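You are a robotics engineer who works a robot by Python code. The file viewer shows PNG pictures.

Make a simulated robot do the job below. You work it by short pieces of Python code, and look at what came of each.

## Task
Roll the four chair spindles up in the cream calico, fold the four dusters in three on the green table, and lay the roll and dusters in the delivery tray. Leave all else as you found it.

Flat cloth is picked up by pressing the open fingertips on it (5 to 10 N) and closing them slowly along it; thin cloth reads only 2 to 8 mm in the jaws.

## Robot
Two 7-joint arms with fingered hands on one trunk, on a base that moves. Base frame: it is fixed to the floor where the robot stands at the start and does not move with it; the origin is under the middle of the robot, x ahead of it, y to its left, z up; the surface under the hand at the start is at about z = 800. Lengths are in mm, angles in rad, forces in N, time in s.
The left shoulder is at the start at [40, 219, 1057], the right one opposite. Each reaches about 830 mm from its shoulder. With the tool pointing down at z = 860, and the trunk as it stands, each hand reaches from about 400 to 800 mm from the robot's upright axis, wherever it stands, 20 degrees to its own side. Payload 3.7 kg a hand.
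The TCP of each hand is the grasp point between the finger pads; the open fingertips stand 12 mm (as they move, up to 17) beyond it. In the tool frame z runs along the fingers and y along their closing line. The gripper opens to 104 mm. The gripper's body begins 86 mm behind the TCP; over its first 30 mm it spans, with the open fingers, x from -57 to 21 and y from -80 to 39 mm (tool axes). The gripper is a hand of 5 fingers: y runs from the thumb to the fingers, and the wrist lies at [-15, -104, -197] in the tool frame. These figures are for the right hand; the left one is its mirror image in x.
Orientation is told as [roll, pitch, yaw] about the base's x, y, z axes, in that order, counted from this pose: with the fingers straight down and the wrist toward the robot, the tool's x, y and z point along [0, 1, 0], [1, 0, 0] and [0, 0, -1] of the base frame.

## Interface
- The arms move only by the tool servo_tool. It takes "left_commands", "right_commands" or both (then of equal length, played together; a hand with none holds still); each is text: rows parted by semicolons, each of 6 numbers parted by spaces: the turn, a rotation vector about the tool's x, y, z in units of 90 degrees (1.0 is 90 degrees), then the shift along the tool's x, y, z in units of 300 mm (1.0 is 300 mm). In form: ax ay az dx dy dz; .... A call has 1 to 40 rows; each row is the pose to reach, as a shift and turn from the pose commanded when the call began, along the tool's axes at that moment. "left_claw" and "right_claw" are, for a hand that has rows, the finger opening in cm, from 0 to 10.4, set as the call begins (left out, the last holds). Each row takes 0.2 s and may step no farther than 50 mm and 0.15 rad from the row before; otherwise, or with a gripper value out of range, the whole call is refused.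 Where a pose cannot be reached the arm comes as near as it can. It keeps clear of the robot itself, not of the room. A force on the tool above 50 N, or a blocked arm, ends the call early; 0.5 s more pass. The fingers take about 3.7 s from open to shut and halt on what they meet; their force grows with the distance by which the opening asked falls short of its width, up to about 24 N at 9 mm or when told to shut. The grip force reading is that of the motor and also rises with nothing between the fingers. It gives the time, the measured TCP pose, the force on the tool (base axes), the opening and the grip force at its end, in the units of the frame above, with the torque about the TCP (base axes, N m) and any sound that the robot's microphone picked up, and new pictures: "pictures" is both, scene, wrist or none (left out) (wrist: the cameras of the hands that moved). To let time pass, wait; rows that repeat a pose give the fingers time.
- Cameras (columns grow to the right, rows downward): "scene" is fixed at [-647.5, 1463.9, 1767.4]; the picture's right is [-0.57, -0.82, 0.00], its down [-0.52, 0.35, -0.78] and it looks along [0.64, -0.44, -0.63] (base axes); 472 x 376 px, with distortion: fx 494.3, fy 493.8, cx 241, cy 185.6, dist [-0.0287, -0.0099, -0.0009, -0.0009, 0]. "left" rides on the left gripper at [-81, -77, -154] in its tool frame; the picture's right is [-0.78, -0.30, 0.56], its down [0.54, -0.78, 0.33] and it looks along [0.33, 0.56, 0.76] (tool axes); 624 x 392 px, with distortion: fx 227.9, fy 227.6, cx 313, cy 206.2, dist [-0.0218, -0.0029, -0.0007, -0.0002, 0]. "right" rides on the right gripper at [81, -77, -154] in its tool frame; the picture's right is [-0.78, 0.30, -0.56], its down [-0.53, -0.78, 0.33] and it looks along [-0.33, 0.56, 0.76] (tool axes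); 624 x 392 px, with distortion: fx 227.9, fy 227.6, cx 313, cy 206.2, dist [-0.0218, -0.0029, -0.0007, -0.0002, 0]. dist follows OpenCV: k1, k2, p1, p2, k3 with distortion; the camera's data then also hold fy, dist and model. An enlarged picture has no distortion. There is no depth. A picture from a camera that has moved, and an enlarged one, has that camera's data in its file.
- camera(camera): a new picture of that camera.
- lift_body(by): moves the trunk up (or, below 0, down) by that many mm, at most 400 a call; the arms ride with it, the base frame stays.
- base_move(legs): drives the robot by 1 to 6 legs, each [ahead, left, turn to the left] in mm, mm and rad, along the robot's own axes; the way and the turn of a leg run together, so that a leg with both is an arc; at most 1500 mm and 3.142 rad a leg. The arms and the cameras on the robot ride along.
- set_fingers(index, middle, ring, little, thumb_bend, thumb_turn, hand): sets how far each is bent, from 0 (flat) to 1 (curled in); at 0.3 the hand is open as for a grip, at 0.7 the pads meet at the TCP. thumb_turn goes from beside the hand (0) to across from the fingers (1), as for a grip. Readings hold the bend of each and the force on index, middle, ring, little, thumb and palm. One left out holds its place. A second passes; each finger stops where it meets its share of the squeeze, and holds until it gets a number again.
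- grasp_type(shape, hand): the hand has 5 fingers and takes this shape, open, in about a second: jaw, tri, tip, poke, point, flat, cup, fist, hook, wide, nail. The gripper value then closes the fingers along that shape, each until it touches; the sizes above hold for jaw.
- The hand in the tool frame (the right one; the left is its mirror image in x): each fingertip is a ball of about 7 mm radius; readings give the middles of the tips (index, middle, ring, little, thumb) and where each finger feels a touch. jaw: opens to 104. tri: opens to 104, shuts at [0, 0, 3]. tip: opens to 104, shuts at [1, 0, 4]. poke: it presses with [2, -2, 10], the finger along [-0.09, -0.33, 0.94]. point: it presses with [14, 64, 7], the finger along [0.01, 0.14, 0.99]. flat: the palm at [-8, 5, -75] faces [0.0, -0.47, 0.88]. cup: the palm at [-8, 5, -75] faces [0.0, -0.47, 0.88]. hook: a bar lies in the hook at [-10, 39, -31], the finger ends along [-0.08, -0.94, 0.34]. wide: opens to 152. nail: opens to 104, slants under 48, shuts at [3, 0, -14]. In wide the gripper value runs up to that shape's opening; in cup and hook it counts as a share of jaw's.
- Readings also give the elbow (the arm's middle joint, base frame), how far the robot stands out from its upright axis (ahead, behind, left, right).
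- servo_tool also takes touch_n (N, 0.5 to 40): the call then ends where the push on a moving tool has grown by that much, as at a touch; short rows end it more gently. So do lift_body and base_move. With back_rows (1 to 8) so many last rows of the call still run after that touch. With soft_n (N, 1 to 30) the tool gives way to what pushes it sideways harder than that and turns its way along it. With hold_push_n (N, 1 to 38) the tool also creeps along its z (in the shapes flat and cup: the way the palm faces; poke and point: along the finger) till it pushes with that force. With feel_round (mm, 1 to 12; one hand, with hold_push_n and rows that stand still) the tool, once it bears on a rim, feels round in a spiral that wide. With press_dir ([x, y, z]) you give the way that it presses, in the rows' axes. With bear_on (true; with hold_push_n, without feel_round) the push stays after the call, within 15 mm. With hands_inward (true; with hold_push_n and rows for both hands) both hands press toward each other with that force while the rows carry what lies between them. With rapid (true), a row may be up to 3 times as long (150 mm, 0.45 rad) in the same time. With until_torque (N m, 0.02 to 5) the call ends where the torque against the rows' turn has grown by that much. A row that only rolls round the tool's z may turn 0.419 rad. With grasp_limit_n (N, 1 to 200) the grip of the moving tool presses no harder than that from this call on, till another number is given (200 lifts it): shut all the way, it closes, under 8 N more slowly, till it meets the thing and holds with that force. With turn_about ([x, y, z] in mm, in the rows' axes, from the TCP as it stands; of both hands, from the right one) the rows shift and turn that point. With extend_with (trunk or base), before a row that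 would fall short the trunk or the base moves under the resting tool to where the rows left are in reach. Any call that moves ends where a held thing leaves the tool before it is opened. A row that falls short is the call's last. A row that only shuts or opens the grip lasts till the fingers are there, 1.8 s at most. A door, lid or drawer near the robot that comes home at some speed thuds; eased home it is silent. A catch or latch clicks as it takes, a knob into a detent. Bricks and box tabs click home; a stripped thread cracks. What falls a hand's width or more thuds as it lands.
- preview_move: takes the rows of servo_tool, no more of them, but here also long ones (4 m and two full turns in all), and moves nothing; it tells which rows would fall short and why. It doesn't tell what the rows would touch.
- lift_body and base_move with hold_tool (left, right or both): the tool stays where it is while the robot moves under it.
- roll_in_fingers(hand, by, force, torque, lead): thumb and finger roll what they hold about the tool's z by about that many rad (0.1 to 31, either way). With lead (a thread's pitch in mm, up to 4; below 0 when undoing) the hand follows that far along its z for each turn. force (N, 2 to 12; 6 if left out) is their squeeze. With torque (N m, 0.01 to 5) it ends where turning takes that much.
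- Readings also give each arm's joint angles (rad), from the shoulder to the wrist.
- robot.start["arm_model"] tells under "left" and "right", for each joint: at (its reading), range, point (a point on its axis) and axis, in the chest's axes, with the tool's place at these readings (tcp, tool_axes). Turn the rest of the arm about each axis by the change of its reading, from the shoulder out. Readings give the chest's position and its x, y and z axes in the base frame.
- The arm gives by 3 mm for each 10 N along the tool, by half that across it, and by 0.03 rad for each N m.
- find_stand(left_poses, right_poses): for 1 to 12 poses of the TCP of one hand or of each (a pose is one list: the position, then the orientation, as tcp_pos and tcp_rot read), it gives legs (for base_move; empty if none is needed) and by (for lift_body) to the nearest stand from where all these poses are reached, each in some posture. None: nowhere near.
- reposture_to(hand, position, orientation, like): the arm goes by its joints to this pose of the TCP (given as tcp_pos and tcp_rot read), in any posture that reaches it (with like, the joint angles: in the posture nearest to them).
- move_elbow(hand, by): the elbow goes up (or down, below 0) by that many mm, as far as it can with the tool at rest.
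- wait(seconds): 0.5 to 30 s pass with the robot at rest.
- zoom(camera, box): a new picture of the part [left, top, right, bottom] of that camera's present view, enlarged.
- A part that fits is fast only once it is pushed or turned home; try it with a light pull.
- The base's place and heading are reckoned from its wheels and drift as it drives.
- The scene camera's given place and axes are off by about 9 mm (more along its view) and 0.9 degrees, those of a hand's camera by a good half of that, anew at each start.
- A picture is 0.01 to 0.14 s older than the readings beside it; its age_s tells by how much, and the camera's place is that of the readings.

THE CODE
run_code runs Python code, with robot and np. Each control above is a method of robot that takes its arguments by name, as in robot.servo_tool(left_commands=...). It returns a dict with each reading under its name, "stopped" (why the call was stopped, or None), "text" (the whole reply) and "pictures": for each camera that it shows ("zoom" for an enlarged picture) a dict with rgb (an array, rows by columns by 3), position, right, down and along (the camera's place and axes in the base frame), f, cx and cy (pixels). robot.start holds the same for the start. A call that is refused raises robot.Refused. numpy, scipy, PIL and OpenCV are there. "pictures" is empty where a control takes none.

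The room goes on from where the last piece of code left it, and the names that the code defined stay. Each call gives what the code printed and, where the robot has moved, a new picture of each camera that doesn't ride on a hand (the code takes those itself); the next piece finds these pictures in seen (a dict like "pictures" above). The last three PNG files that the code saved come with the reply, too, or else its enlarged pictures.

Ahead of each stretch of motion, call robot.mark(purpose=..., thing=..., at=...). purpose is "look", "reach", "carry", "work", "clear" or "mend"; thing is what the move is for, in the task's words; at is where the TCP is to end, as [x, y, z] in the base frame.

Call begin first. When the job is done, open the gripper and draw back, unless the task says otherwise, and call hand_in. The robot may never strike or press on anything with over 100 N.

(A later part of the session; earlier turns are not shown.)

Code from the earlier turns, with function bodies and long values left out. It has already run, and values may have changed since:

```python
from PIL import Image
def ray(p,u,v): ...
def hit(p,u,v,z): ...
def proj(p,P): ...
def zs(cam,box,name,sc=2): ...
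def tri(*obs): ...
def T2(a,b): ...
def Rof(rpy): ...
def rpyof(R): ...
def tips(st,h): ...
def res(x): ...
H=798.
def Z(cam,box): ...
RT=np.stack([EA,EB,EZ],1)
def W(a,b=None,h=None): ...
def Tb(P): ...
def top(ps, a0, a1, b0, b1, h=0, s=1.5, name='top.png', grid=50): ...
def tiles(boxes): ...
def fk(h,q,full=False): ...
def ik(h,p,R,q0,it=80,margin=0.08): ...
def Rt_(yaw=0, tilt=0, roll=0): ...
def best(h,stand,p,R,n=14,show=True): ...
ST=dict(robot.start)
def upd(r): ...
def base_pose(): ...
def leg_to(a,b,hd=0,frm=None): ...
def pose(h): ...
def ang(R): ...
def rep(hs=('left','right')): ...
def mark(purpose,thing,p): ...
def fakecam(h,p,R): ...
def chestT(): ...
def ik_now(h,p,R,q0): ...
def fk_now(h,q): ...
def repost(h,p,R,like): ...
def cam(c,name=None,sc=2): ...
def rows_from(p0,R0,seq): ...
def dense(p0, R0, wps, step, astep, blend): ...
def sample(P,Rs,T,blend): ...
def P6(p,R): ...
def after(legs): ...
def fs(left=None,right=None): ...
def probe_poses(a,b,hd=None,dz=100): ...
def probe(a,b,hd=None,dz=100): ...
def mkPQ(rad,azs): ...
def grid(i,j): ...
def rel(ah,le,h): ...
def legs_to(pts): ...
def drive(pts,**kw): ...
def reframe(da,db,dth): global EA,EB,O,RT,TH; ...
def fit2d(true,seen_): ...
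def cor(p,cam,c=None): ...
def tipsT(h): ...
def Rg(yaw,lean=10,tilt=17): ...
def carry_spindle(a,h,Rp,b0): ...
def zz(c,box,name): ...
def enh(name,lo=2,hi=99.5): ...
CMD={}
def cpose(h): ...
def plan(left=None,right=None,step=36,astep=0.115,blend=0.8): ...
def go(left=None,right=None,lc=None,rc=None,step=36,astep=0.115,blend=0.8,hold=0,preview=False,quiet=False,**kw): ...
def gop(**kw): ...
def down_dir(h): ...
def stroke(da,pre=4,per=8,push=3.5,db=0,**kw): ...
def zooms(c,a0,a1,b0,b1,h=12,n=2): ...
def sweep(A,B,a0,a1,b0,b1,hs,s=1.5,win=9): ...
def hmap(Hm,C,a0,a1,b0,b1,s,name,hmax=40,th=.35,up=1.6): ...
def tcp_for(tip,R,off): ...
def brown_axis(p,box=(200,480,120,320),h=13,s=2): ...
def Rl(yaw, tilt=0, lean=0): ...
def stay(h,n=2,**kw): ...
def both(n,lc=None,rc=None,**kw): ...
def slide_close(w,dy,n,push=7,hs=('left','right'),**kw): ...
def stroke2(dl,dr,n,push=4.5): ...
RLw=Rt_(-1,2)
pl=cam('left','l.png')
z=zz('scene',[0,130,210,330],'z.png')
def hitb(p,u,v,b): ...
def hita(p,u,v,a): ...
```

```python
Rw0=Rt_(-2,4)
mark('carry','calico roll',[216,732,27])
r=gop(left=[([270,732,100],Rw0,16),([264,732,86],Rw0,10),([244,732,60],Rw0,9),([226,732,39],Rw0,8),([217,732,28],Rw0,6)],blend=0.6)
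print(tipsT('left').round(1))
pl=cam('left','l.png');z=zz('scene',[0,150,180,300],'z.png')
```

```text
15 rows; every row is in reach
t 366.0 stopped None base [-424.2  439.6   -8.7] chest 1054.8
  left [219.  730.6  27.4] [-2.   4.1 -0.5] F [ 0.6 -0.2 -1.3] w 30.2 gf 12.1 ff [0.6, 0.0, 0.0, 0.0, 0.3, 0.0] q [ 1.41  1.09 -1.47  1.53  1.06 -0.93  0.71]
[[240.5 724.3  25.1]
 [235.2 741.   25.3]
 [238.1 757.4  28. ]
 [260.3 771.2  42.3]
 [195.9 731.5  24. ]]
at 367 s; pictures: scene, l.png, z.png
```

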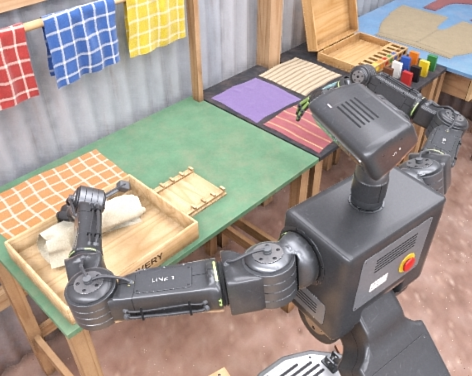

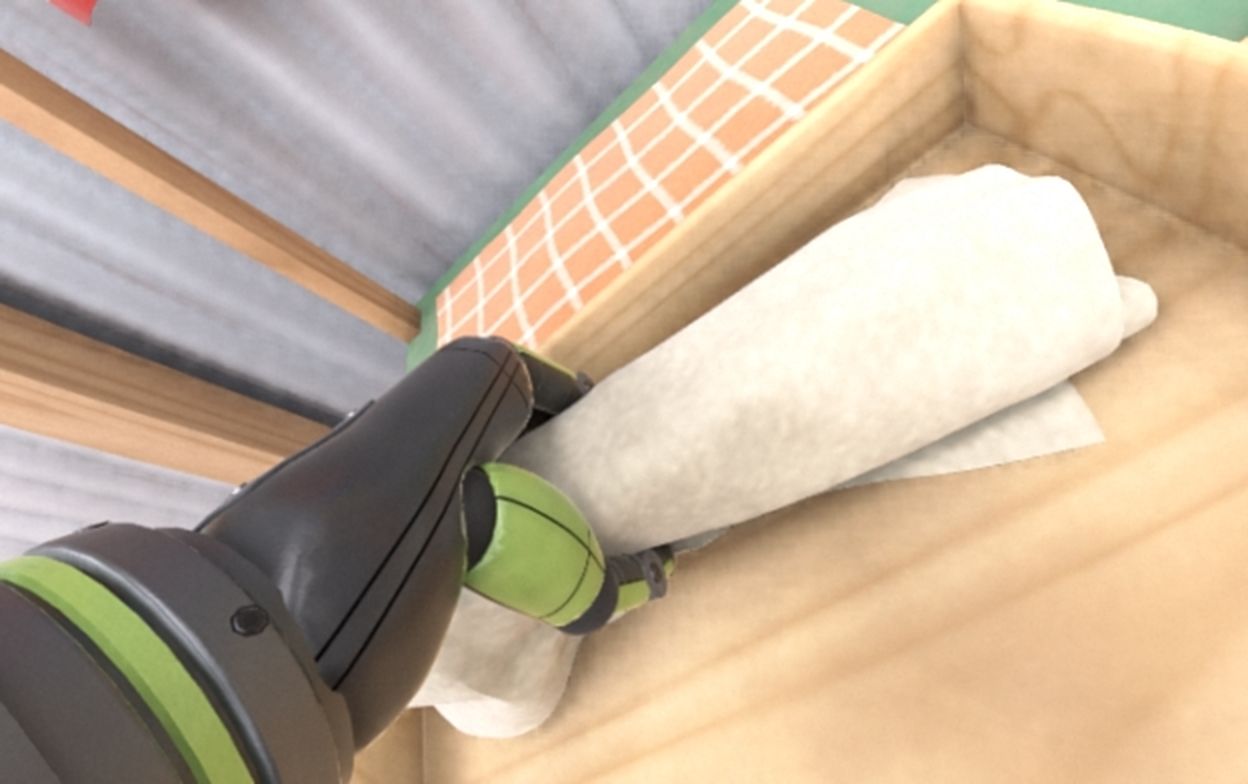

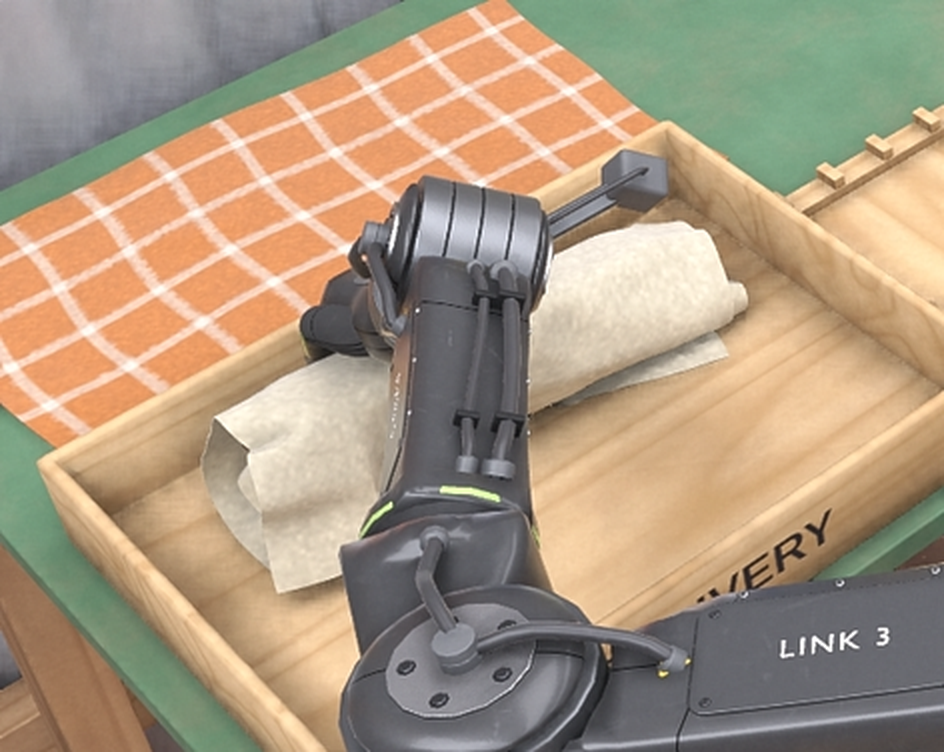

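```python
mark('carry','calico roll',[118,732,25])
r=gop(left=[([196,732,42],Rw0,8),([165,732,43],Rw0,8),([138,732,31],Rw0,7),([118,732,25],Rw0,6)],blend=0.6)
print(tipsT('left').round(1))
pl=cam('left','l.png');z=zz('scene',[0,160,190,315],'z.png')
```

```text
17 rows; every row is in reach
t 371.6 stopped None base [-424.2  439.6   -8.7] chest 1054.9
  left [118.  732.5  24.9] [-2.4  4.2  0.2] F [-0.1 -0.4 -0.9] w 30.4 gf 12.4 ff [0.5, 0.1, 0.1, 0.0, 0.5, 0.2] q [ 1.34  1.35 -1.45  1.97  0.93 -0.99  0.92]
[[139.4 726.1  22.6]
 [134.2 742.8  23. ]
 [136.4 759.   26.4]
 [159.5 772.6  40.4]
 [ 95.5 733.   20.6]]
at 373 s; pictures: scene, l.png, z.png
```

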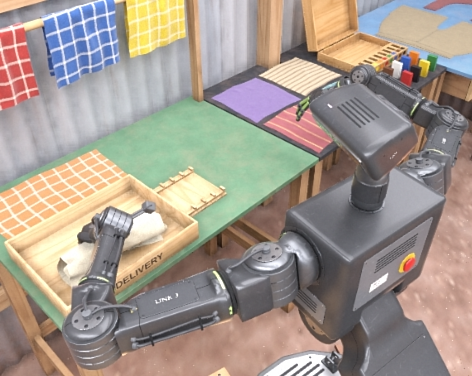

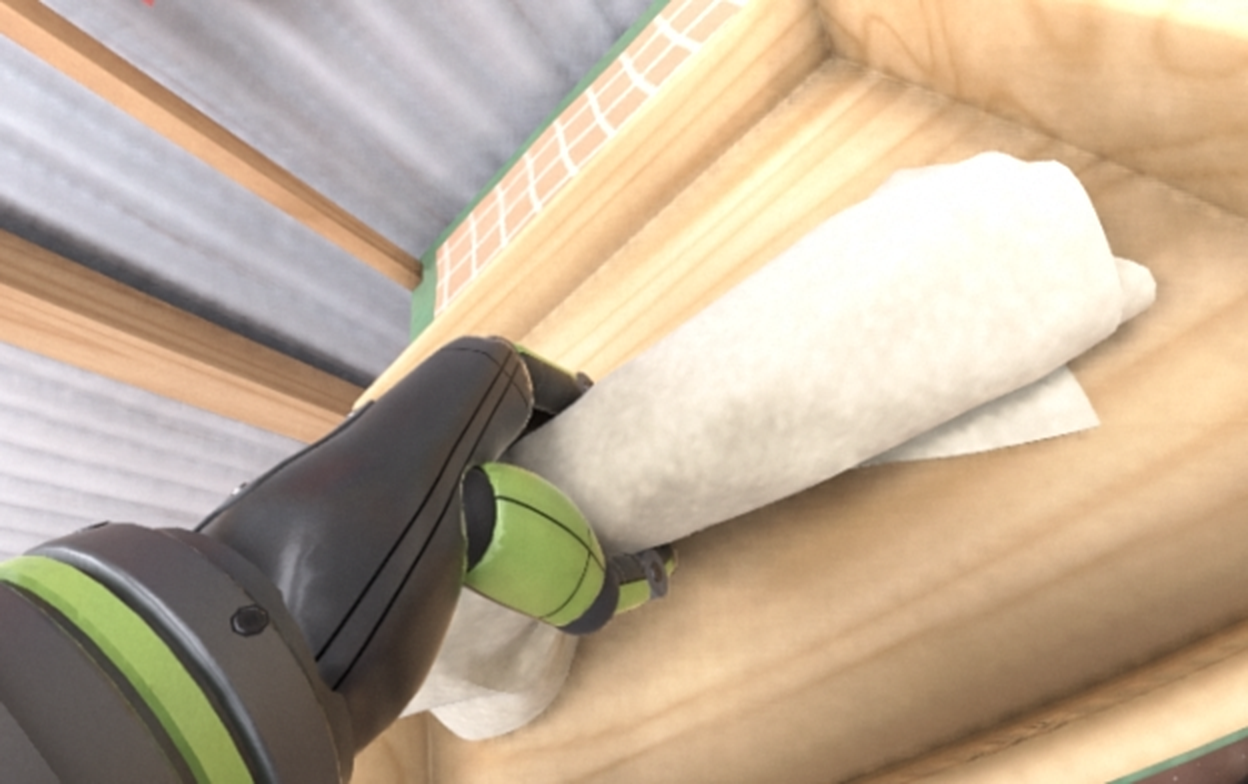

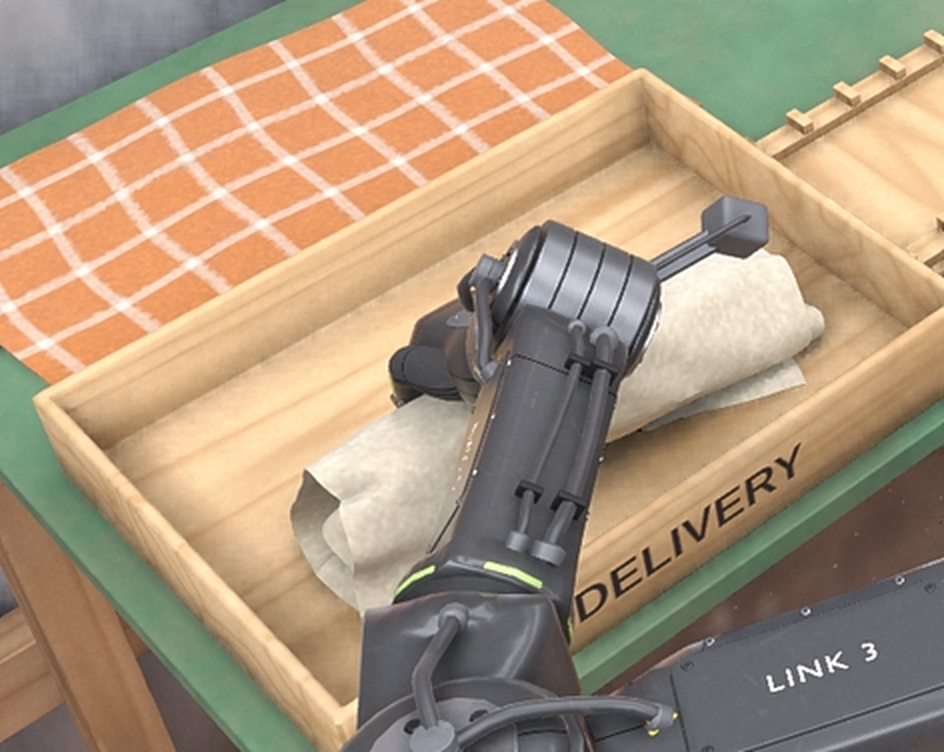

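```python
mark('carry','calico roll',[200,728,23])
r=gop(left=[([130,732,28],Rw0,10),([192,728,28],Rw0,14),([200,728,23],Rt_(-2,2),7)],blend=0.6)
mark('clear','calico roll',[195,728,110])
stay('left',2,c=112);rep(['left']);print(tipsT('left').round(1),[l for l in ST['text'].split('\n') if 'heard' in l])
pl=cam('left','l0.png')
r=gop(left=[([200,728,45],Rt_(-2,2),10),([190,728,105],Rt_(-2,6),22)],lc=124)
pl=cam('left','l.png');z=zz('scene',[0,150,180,300],'z.png')
```

```text
9 rows; every row is in reach
t 375.2 stopped None base [-424.3  439.6   -8.7] chest 1055.4
  left [200.1 728.2  22.7] [-1.9  1.9 -0.1] F [-0.1 -0.2 -0.8] w 30.4 gf 11.9 ff [0.4, 0.0, 0.0, 0.0, 0.5, 0.1] q [ 1.4   1.12 -1.47  1.59  1.06 -0.98  0.74]
t 376.8 stopped None base [-424.2  439.6   -8.7] chest 1055.4
  left [200.5 728.5  22.6] [-1.7  1.9  0.1] F [ 0.3 -0.1 -0.1] w 109.6 gf 0.2 ff [0.0, 0.0, 0.0, 0.0, 0.0, 0.0] q [ 1.4   1.12 -1.47  1.59  1.06 -0.98  0.74]
[[263.5 720.3  23.9]
 [264.6 737.5  22.5]
 [265.6 752.9  27.3]
 [259.1 769.3  45.9]
 [136.5 730.4  20.3]] []
7 rows; every row is in reach
t 379.7 stopped None base [-424.2  439.6   -8.7] chest 1055.4
  left [189.8 728.2 104.6] [-2.1  6.2  0.1] F [ 0.1 -0.1 -0.1] w 124.6 gf 0.1 ff [0.1, 0.0, 0.0, 0.0, 0.0, 0.1] q [ 1.5   1.18 -1.38  1.7   1.09 -1.1   0.72]
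at 381 s; pictures: scene, l0.png, l.png, z.png
```

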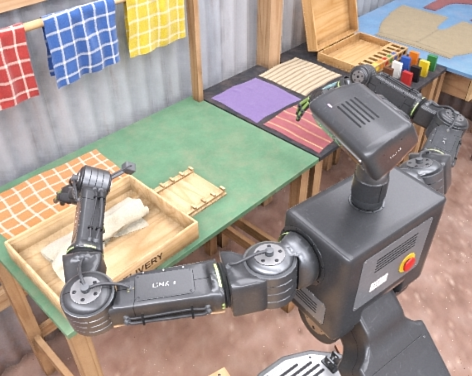

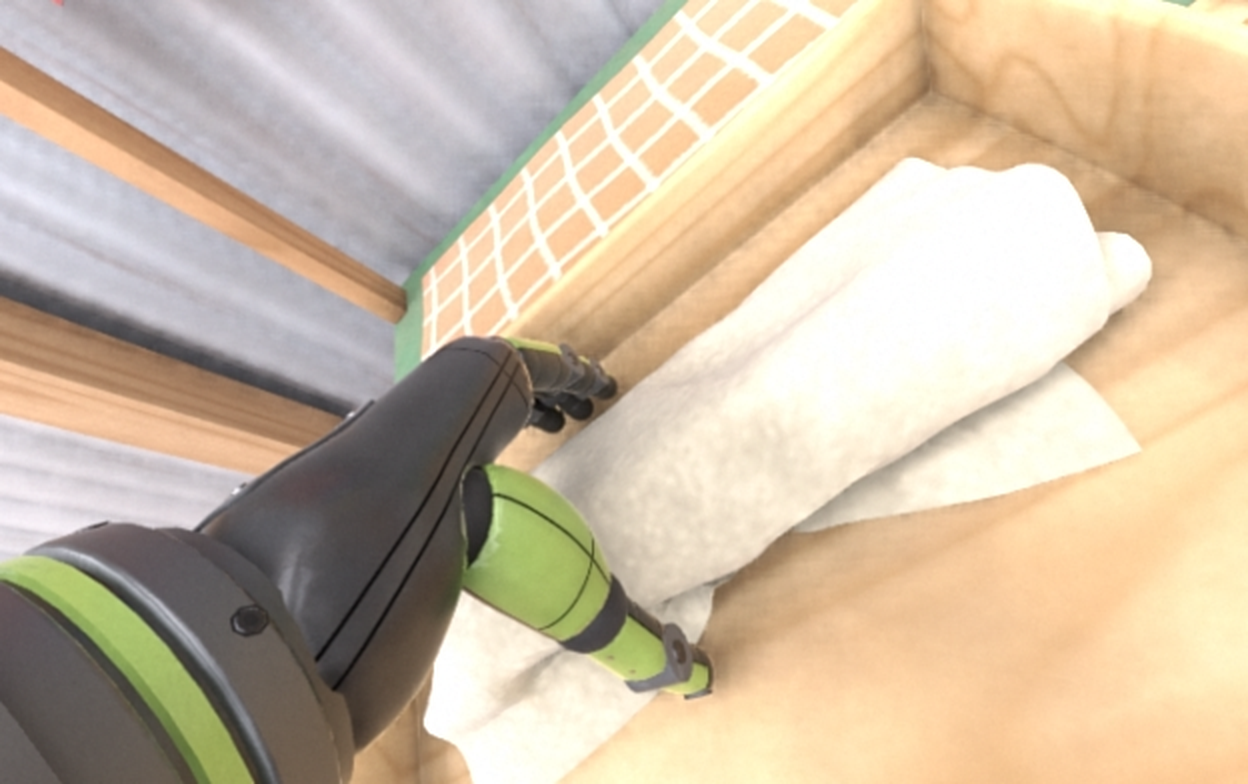

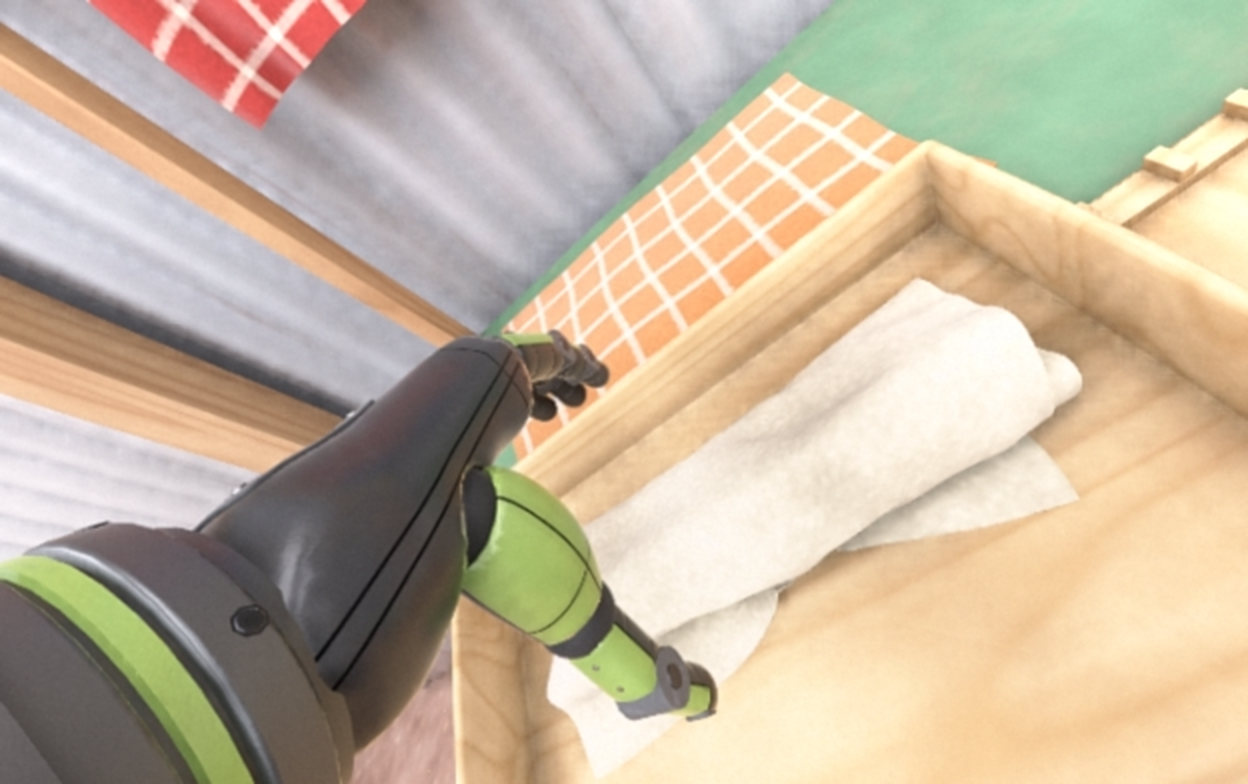

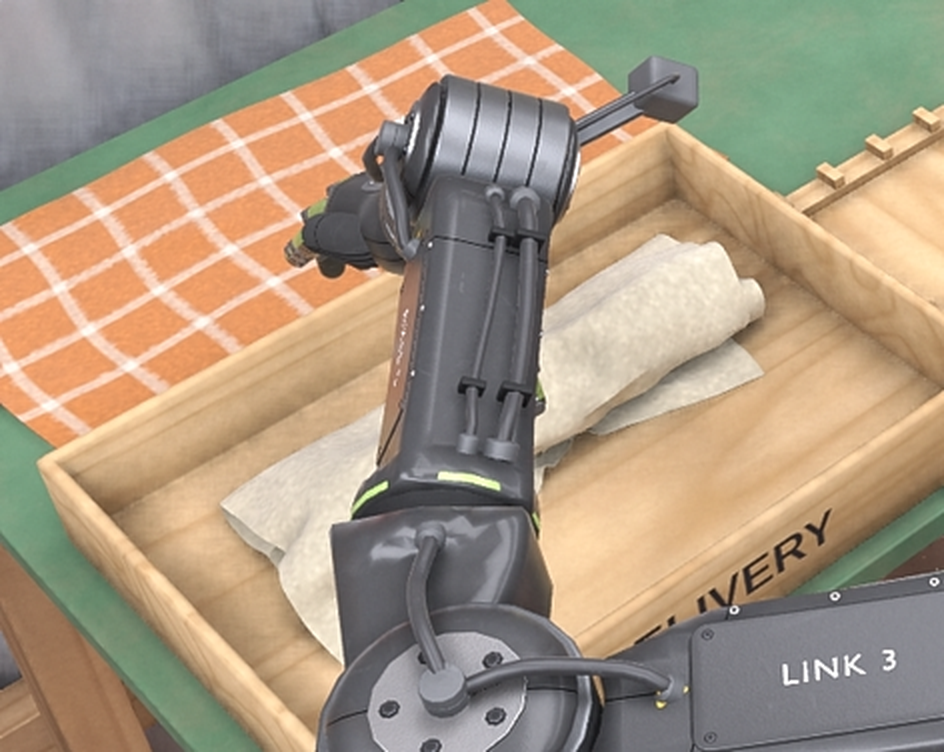

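```python
A=zooms('left',100,300,540,900,25)
top(A,60,330,520,920,25,2.3,'t1.png');enh('t1.png')
z=zz('scene',[20,180,160,290],'z.png');top([z],60,330,520,920,25,2.3,'t2.png');enh('t2.png')
Image.fromarray(np.vstack([np.array(Image.open('t1.png')),np.array(Image.open('t2.png'))])).save('top.png')
z1=zz('scene',[30,225,80,280],'z1.png');enh('z1.png');z2=zz('left',[400,120,560,280],'z2.png');enh('z2.png')
```

```text
at 387 s; pictures: top.png, z1.png, z2.png
```

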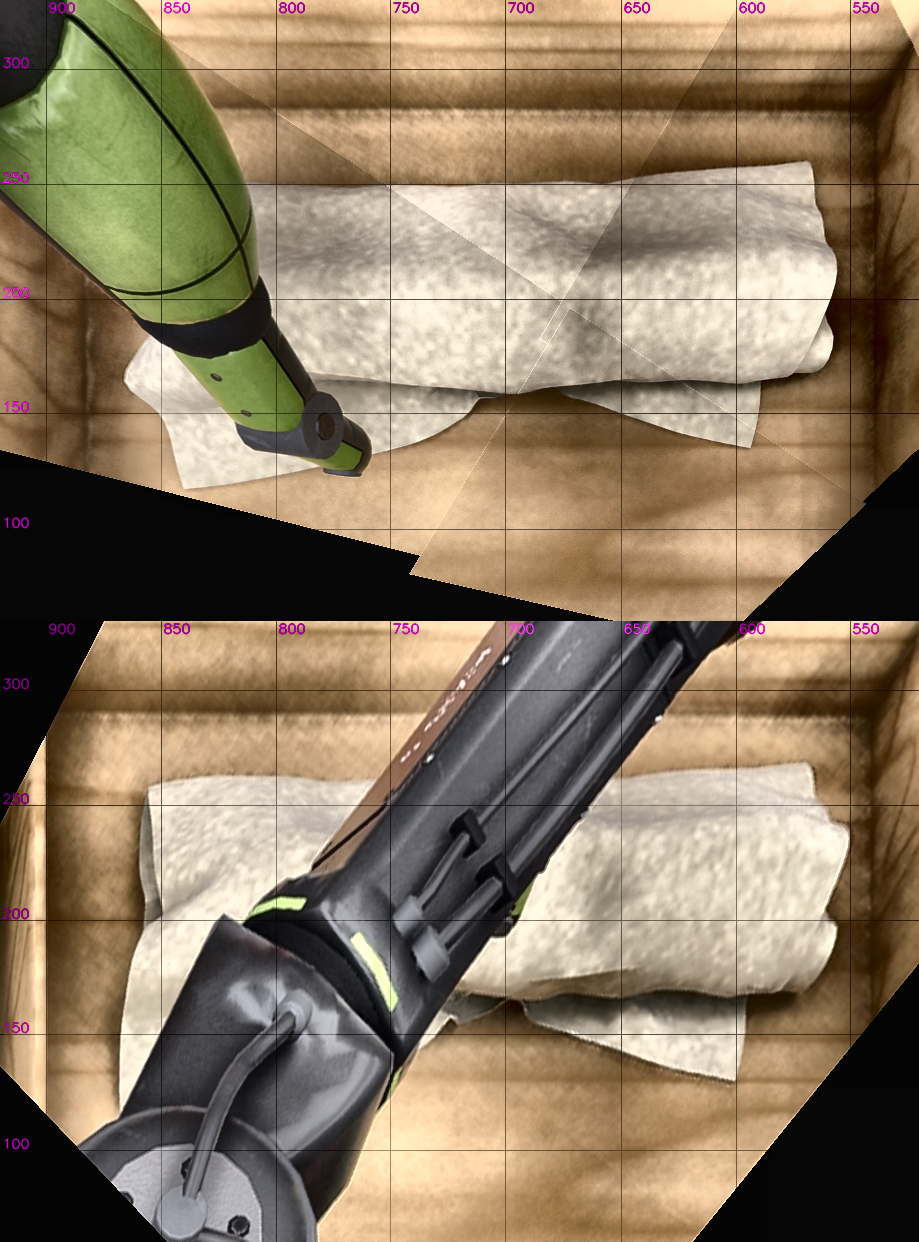

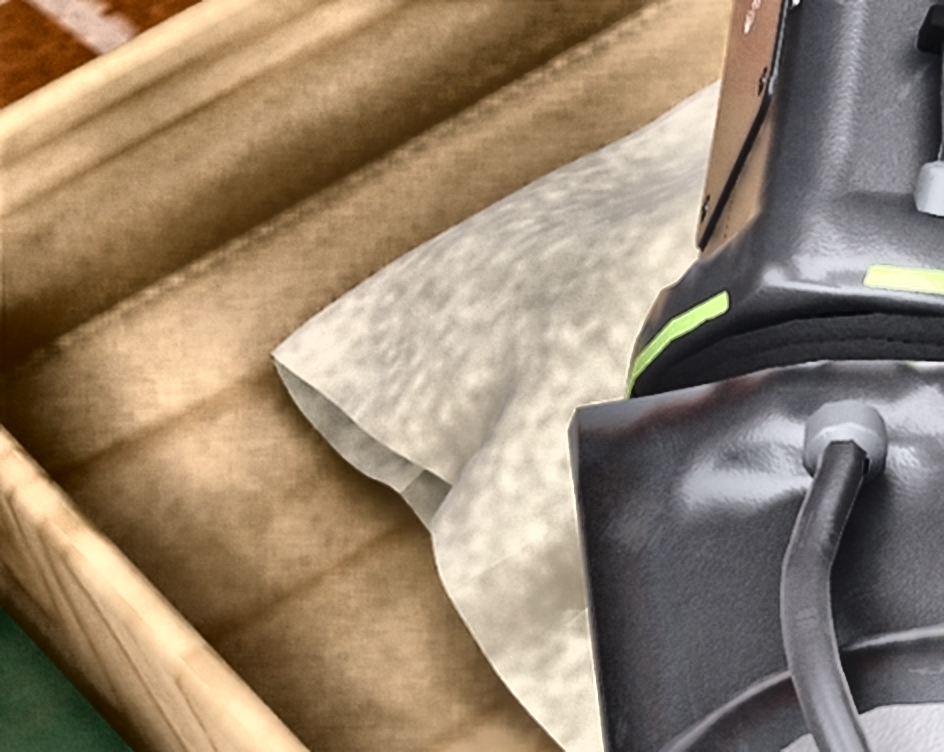

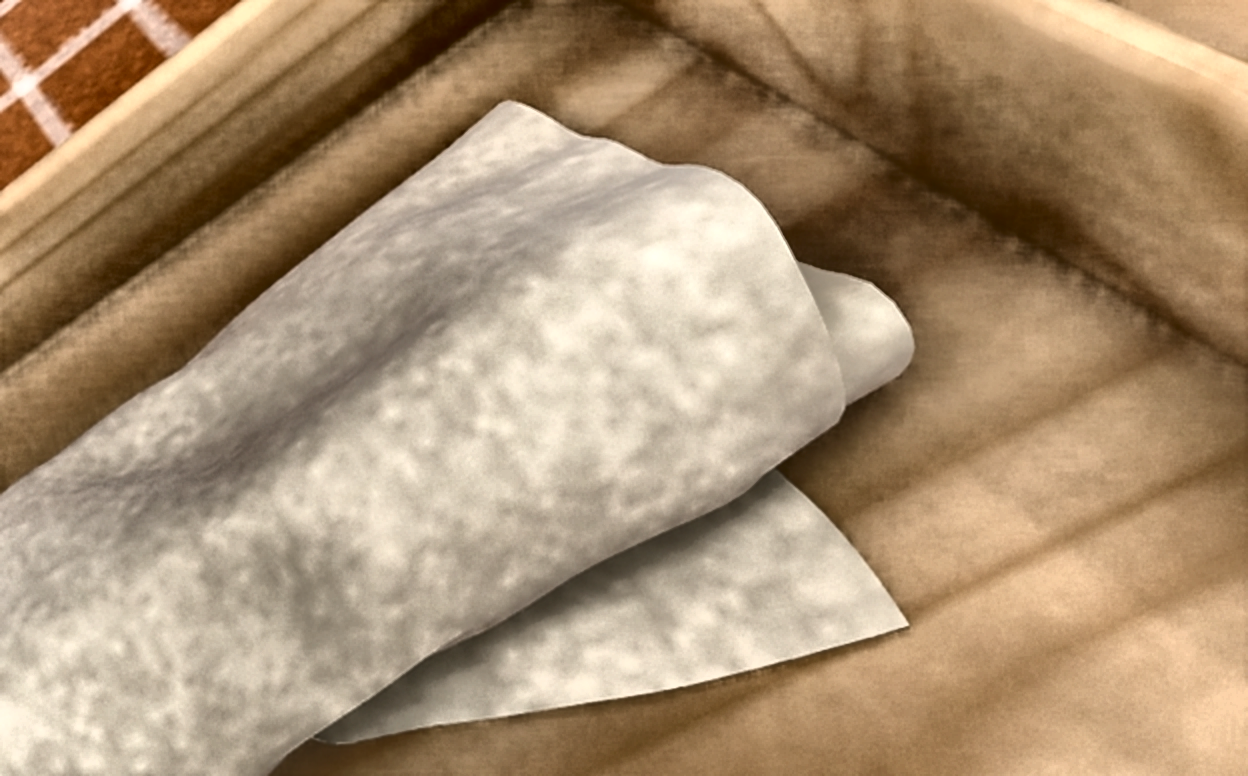

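```python
RLf=Rt_(-1,20)
mark('reach','calico roll',[114,705,10])
r=gop(left=[([135,708,92],RLf)])
upd(robot.grasp_type(shape='flat',hand='left'))
r=gop(left=[([114,705,22],RLf,25)])
r=go(left=[([114,705,-14],RLf,5)],touch_n=2,blend=0.3)
print(tipsT('left').round(1))
pl=cam('left','l.png');z=zz('scene',[0,150,180,300],'z.png')
```

```text
4 rows; every row is in reach
t 389.3 stopped None base [-424.2  439.6   -8.7] chest 1055.4
  left [135.1 707.9  92.6] [-0.8 19.9 -0.4] F [0.4 0.2 0.5] w 124.6 gf 0.0 ff [0.0, 0.0, 0.0, 0.1, 0.0, 0.0] q [ 1.36  1.37 -1.39  2.12  0.65 -1.    1.15]
5 rows; every row is in reach
t 392.2 stopped None base [-424.2  439.6   -8.7] chest 1055.4
  left [113.9 705.6  21.8] [-1.2 19.7  0.3] F [ 0.5 -0.3  0.7] w 0.0 gf 0.1 ff [0.1, 0.0, 0.0, 0.0, 0.1, 0.1] q [ 1.19  1.38 -1.46  2.16  0.38 -0.94  1.35]
t 393.9 stopped stopped in row 6 (left hand): the force on the tool changed by as much as was asked; the commanded pose now lies on the row's line, as far along as the tool got base [-424.2  439.6   -8.7] chest 1053.4
  left [114.8 705.9   6.5] [-1.1 20.4  0.3] F [ 0.6 -0.2  1.1] w 0.0 gf 0.1 ff [0.0, 0.0, 0.0, 0.0, 0.0, 0.0] q [ 1.24  1.37 -1.57  2.14  0.3  -0.92  1.42]
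[[196.4 692.4  62.4]
 [207.4 714.8  61.8]
 [197.8 737.2  59.5]
 [173.3 759.4  62.6]
 [150.1 664.7  69.4]]
at 395 s; pictures: scene, l.png, z.png
```

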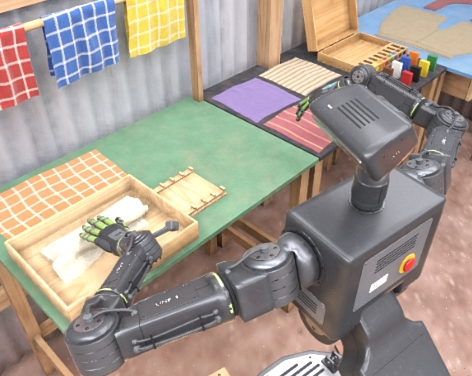

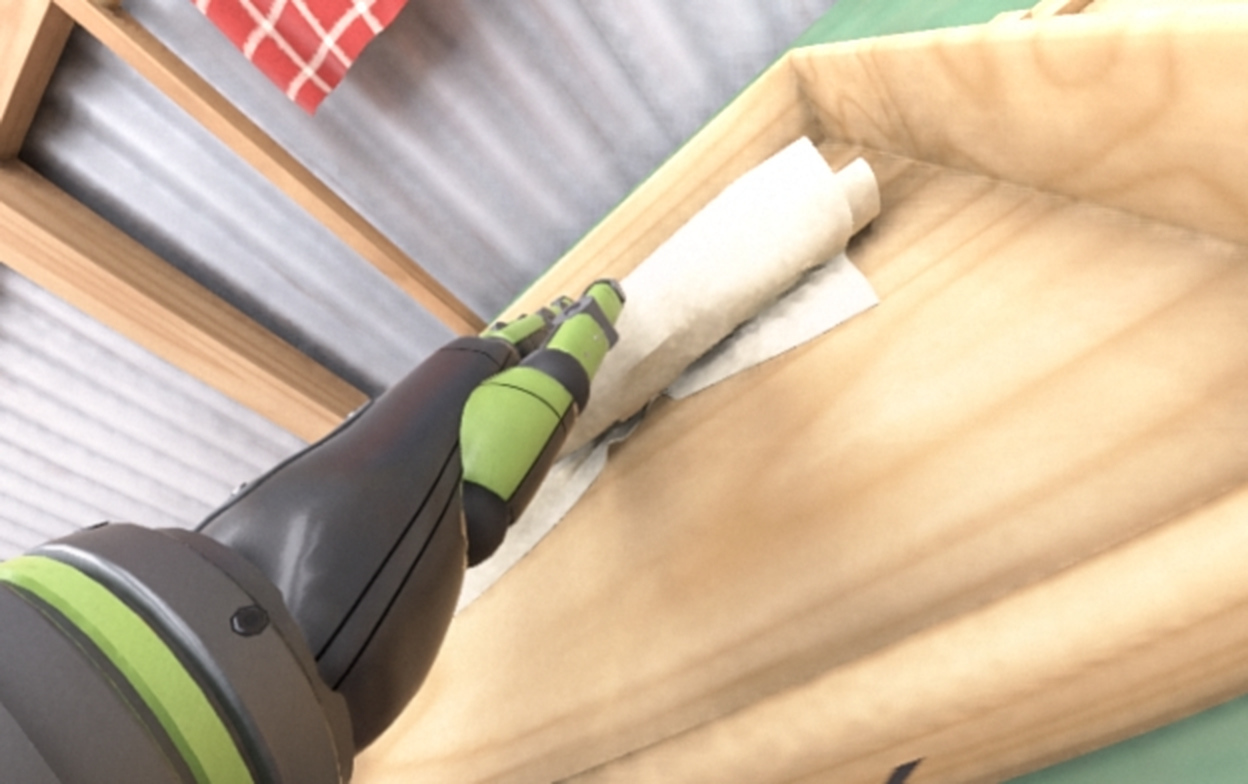

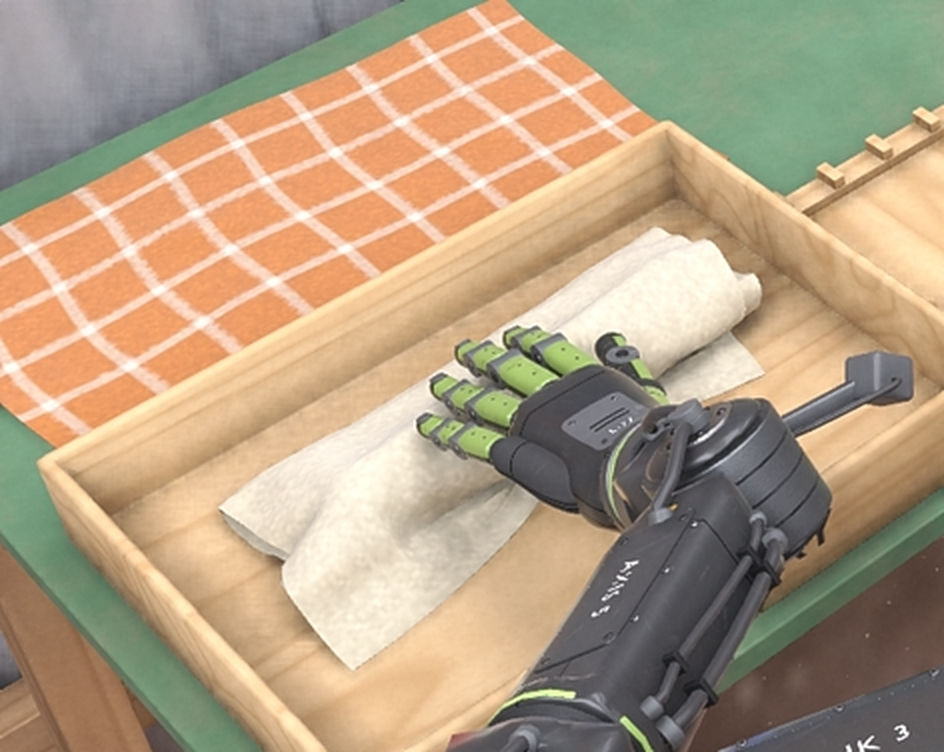

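```python
def stroke1(h,da,n,pre=0,push=4):
    p,R=cpose(h);seq=[(p,R)]*pre+[(p+np.array([da,0,0])*(i+1)/n,R) for i in range(n)]
    r=upd(robot.servo_tool(hold_push_n=push,**{h+'_commands':rows_from(p,R,seq)}));CMD.clear();rep([h])
    print([l for l in r['text'].split('\n') if l.startswith('heard') or 'short' in l],tipsT(h).round(1).tolist())
mark('work','calico roll',[160,705,3])
stroke1('left',45,9,pre=3,push=4)
pl=cam('left','l.png');z=zz('scene',[0,150,180,300],'z.png')
```

```text
t 398.1 stopped None base [-424.2  439.6   -8.7] chest 1053.4
  left [157.5 705.2  -3.8] [-1.3 20.5  0.3] F [-0.3 -0.5  1.7] w 0.0 gf 0.1 ff [0.1, 0.0, 0.1, 0.0, 0.1, 0.0] q [ 1.24  1.27 -1.56  1.97  0.34 -0.85  1.38]
[] [[239.5, 690.4, 52.6], [250.1, 713.8, 51.6], [242.4, 734.9, 54.8], [217.0, 758.2, 57.8], [192.6, 663.8, 59.1]]
at 399 s; pictures: scene, l.png, z.png
```

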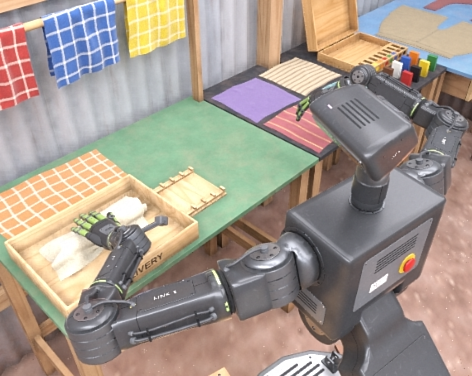

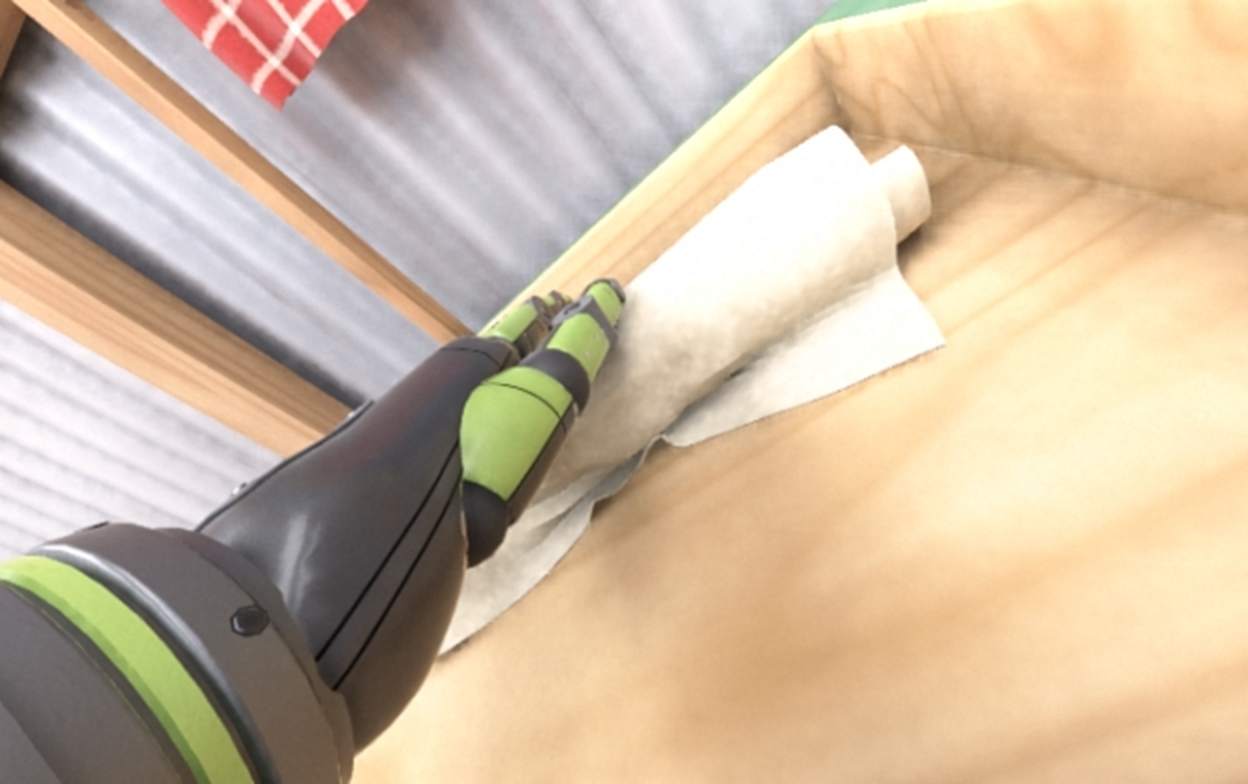

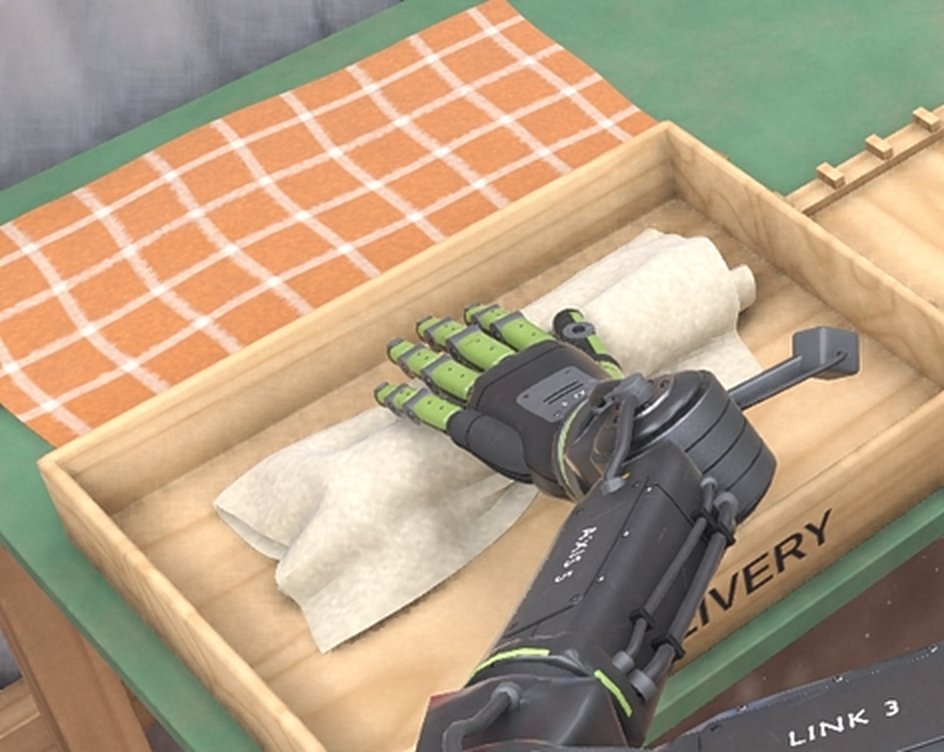

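```python
mark('work','calico roll',[157,705,-10])
stay('left',6,hold_push_n=6);rep(['left']);print(tipsT('left').round(1).tolist(),ST['left_moment'],[l for l in ST['text'].split('\n') if 'heard' in l])
pl=cam('left','l.png');z=zz('scene',[0,150,180,300],'z.png')
```

```text
t 400.9 stopped None base [-424.2  439.6   -8.7] chest 1053.4
  left [156.4 704.7  -7.9] [-1.3 20.9  0.2] F [-0.7 -1.2  4.3] w 0.0 gf 0.0 ff [0.1, 0.0, 0.1, 0.0, 0.6, 0.1] q [ 1.22  1.27 -1.56  1.97  0.31 -0.84  1.4 ]
[[237.9, 689.9, 49.2], [248.5, 713.3, 48.2], [240.8, 734.5, 51.3], [215.6, 757.8, 53.3], [192.8, 668.3, 57.5]] [-0.03, -0.09, -0.05] []
at 402 s; pictures: scene, l.png, z.png
```

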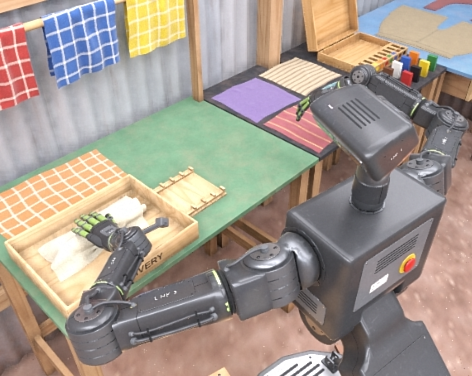

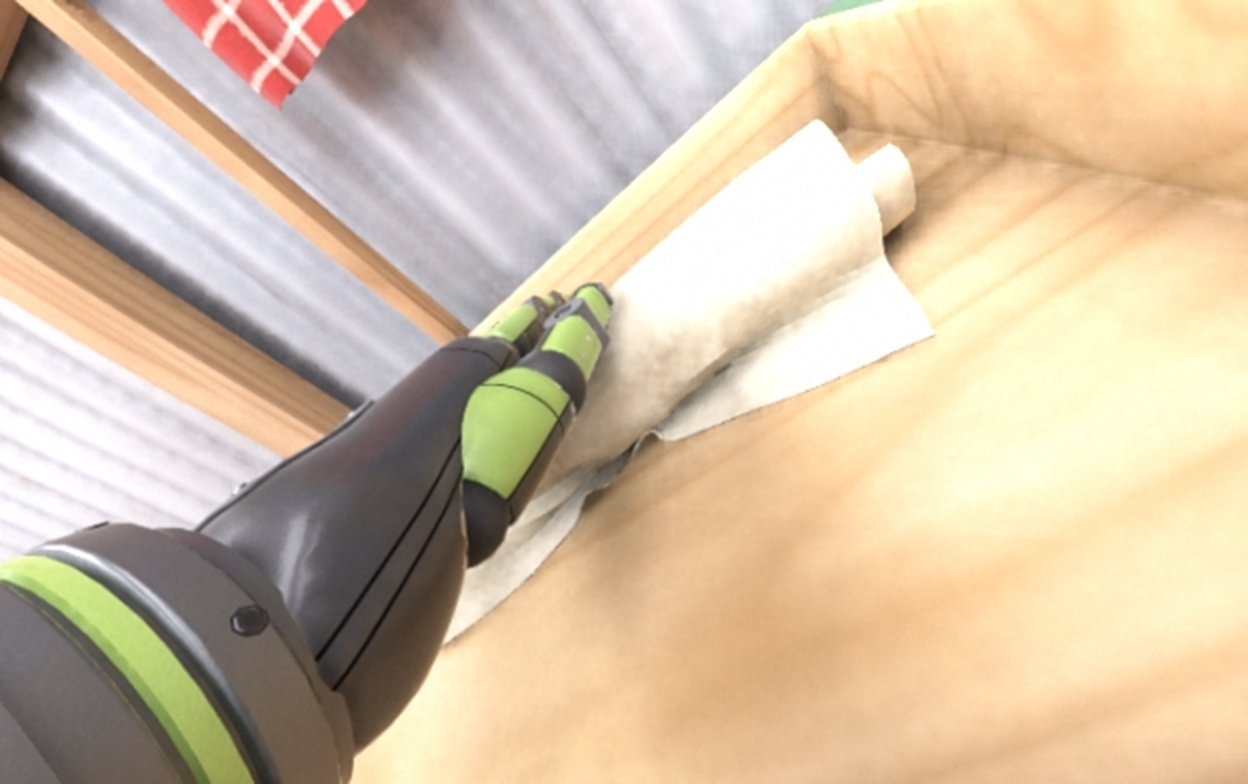

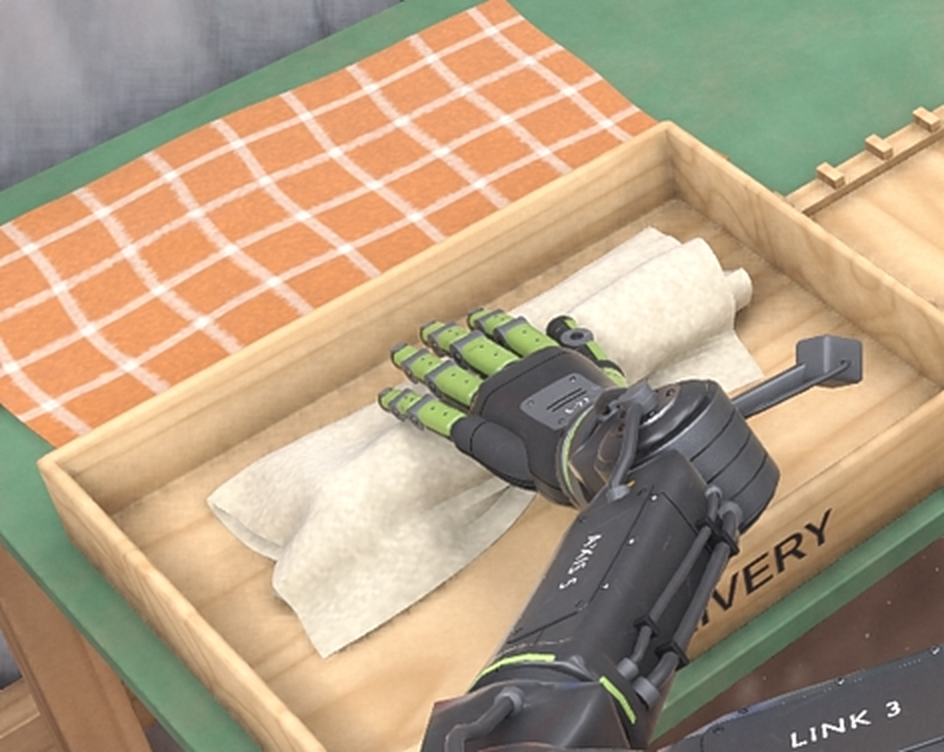

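```python
mark('work','calico roll',[192,705,-10])
stroke1('left',36,8,pre=0,push=5.5)
pl=cam('left','l.png');z=zz('scene',[0,150,180,300],'z.png')
```

```text
t 404.3 stopped None base [-424.2  439.6   -8.7] chest 1053.1
  left [192.3 706.5  -9.3] [-1.2 21.2  0. ] F [-2.6 -0.1  5.9] w 0.0 gf 0.0 ff [0.1, 0.1, 0.1, 0.0, 3.5, 0.1] q [ 1.23  1.19 -1.54  1.83  0.35 -0.78  1.34]
[] [[273.5, 692.0, 48.3], [284.2, 715.4, 47.3], [276.4, 736.5, 50.2], [251.2, 759.9, 52.0], [228.3, 668.7, 55.8]]
at 405 s; pictures: scene, l.png, z.png
```

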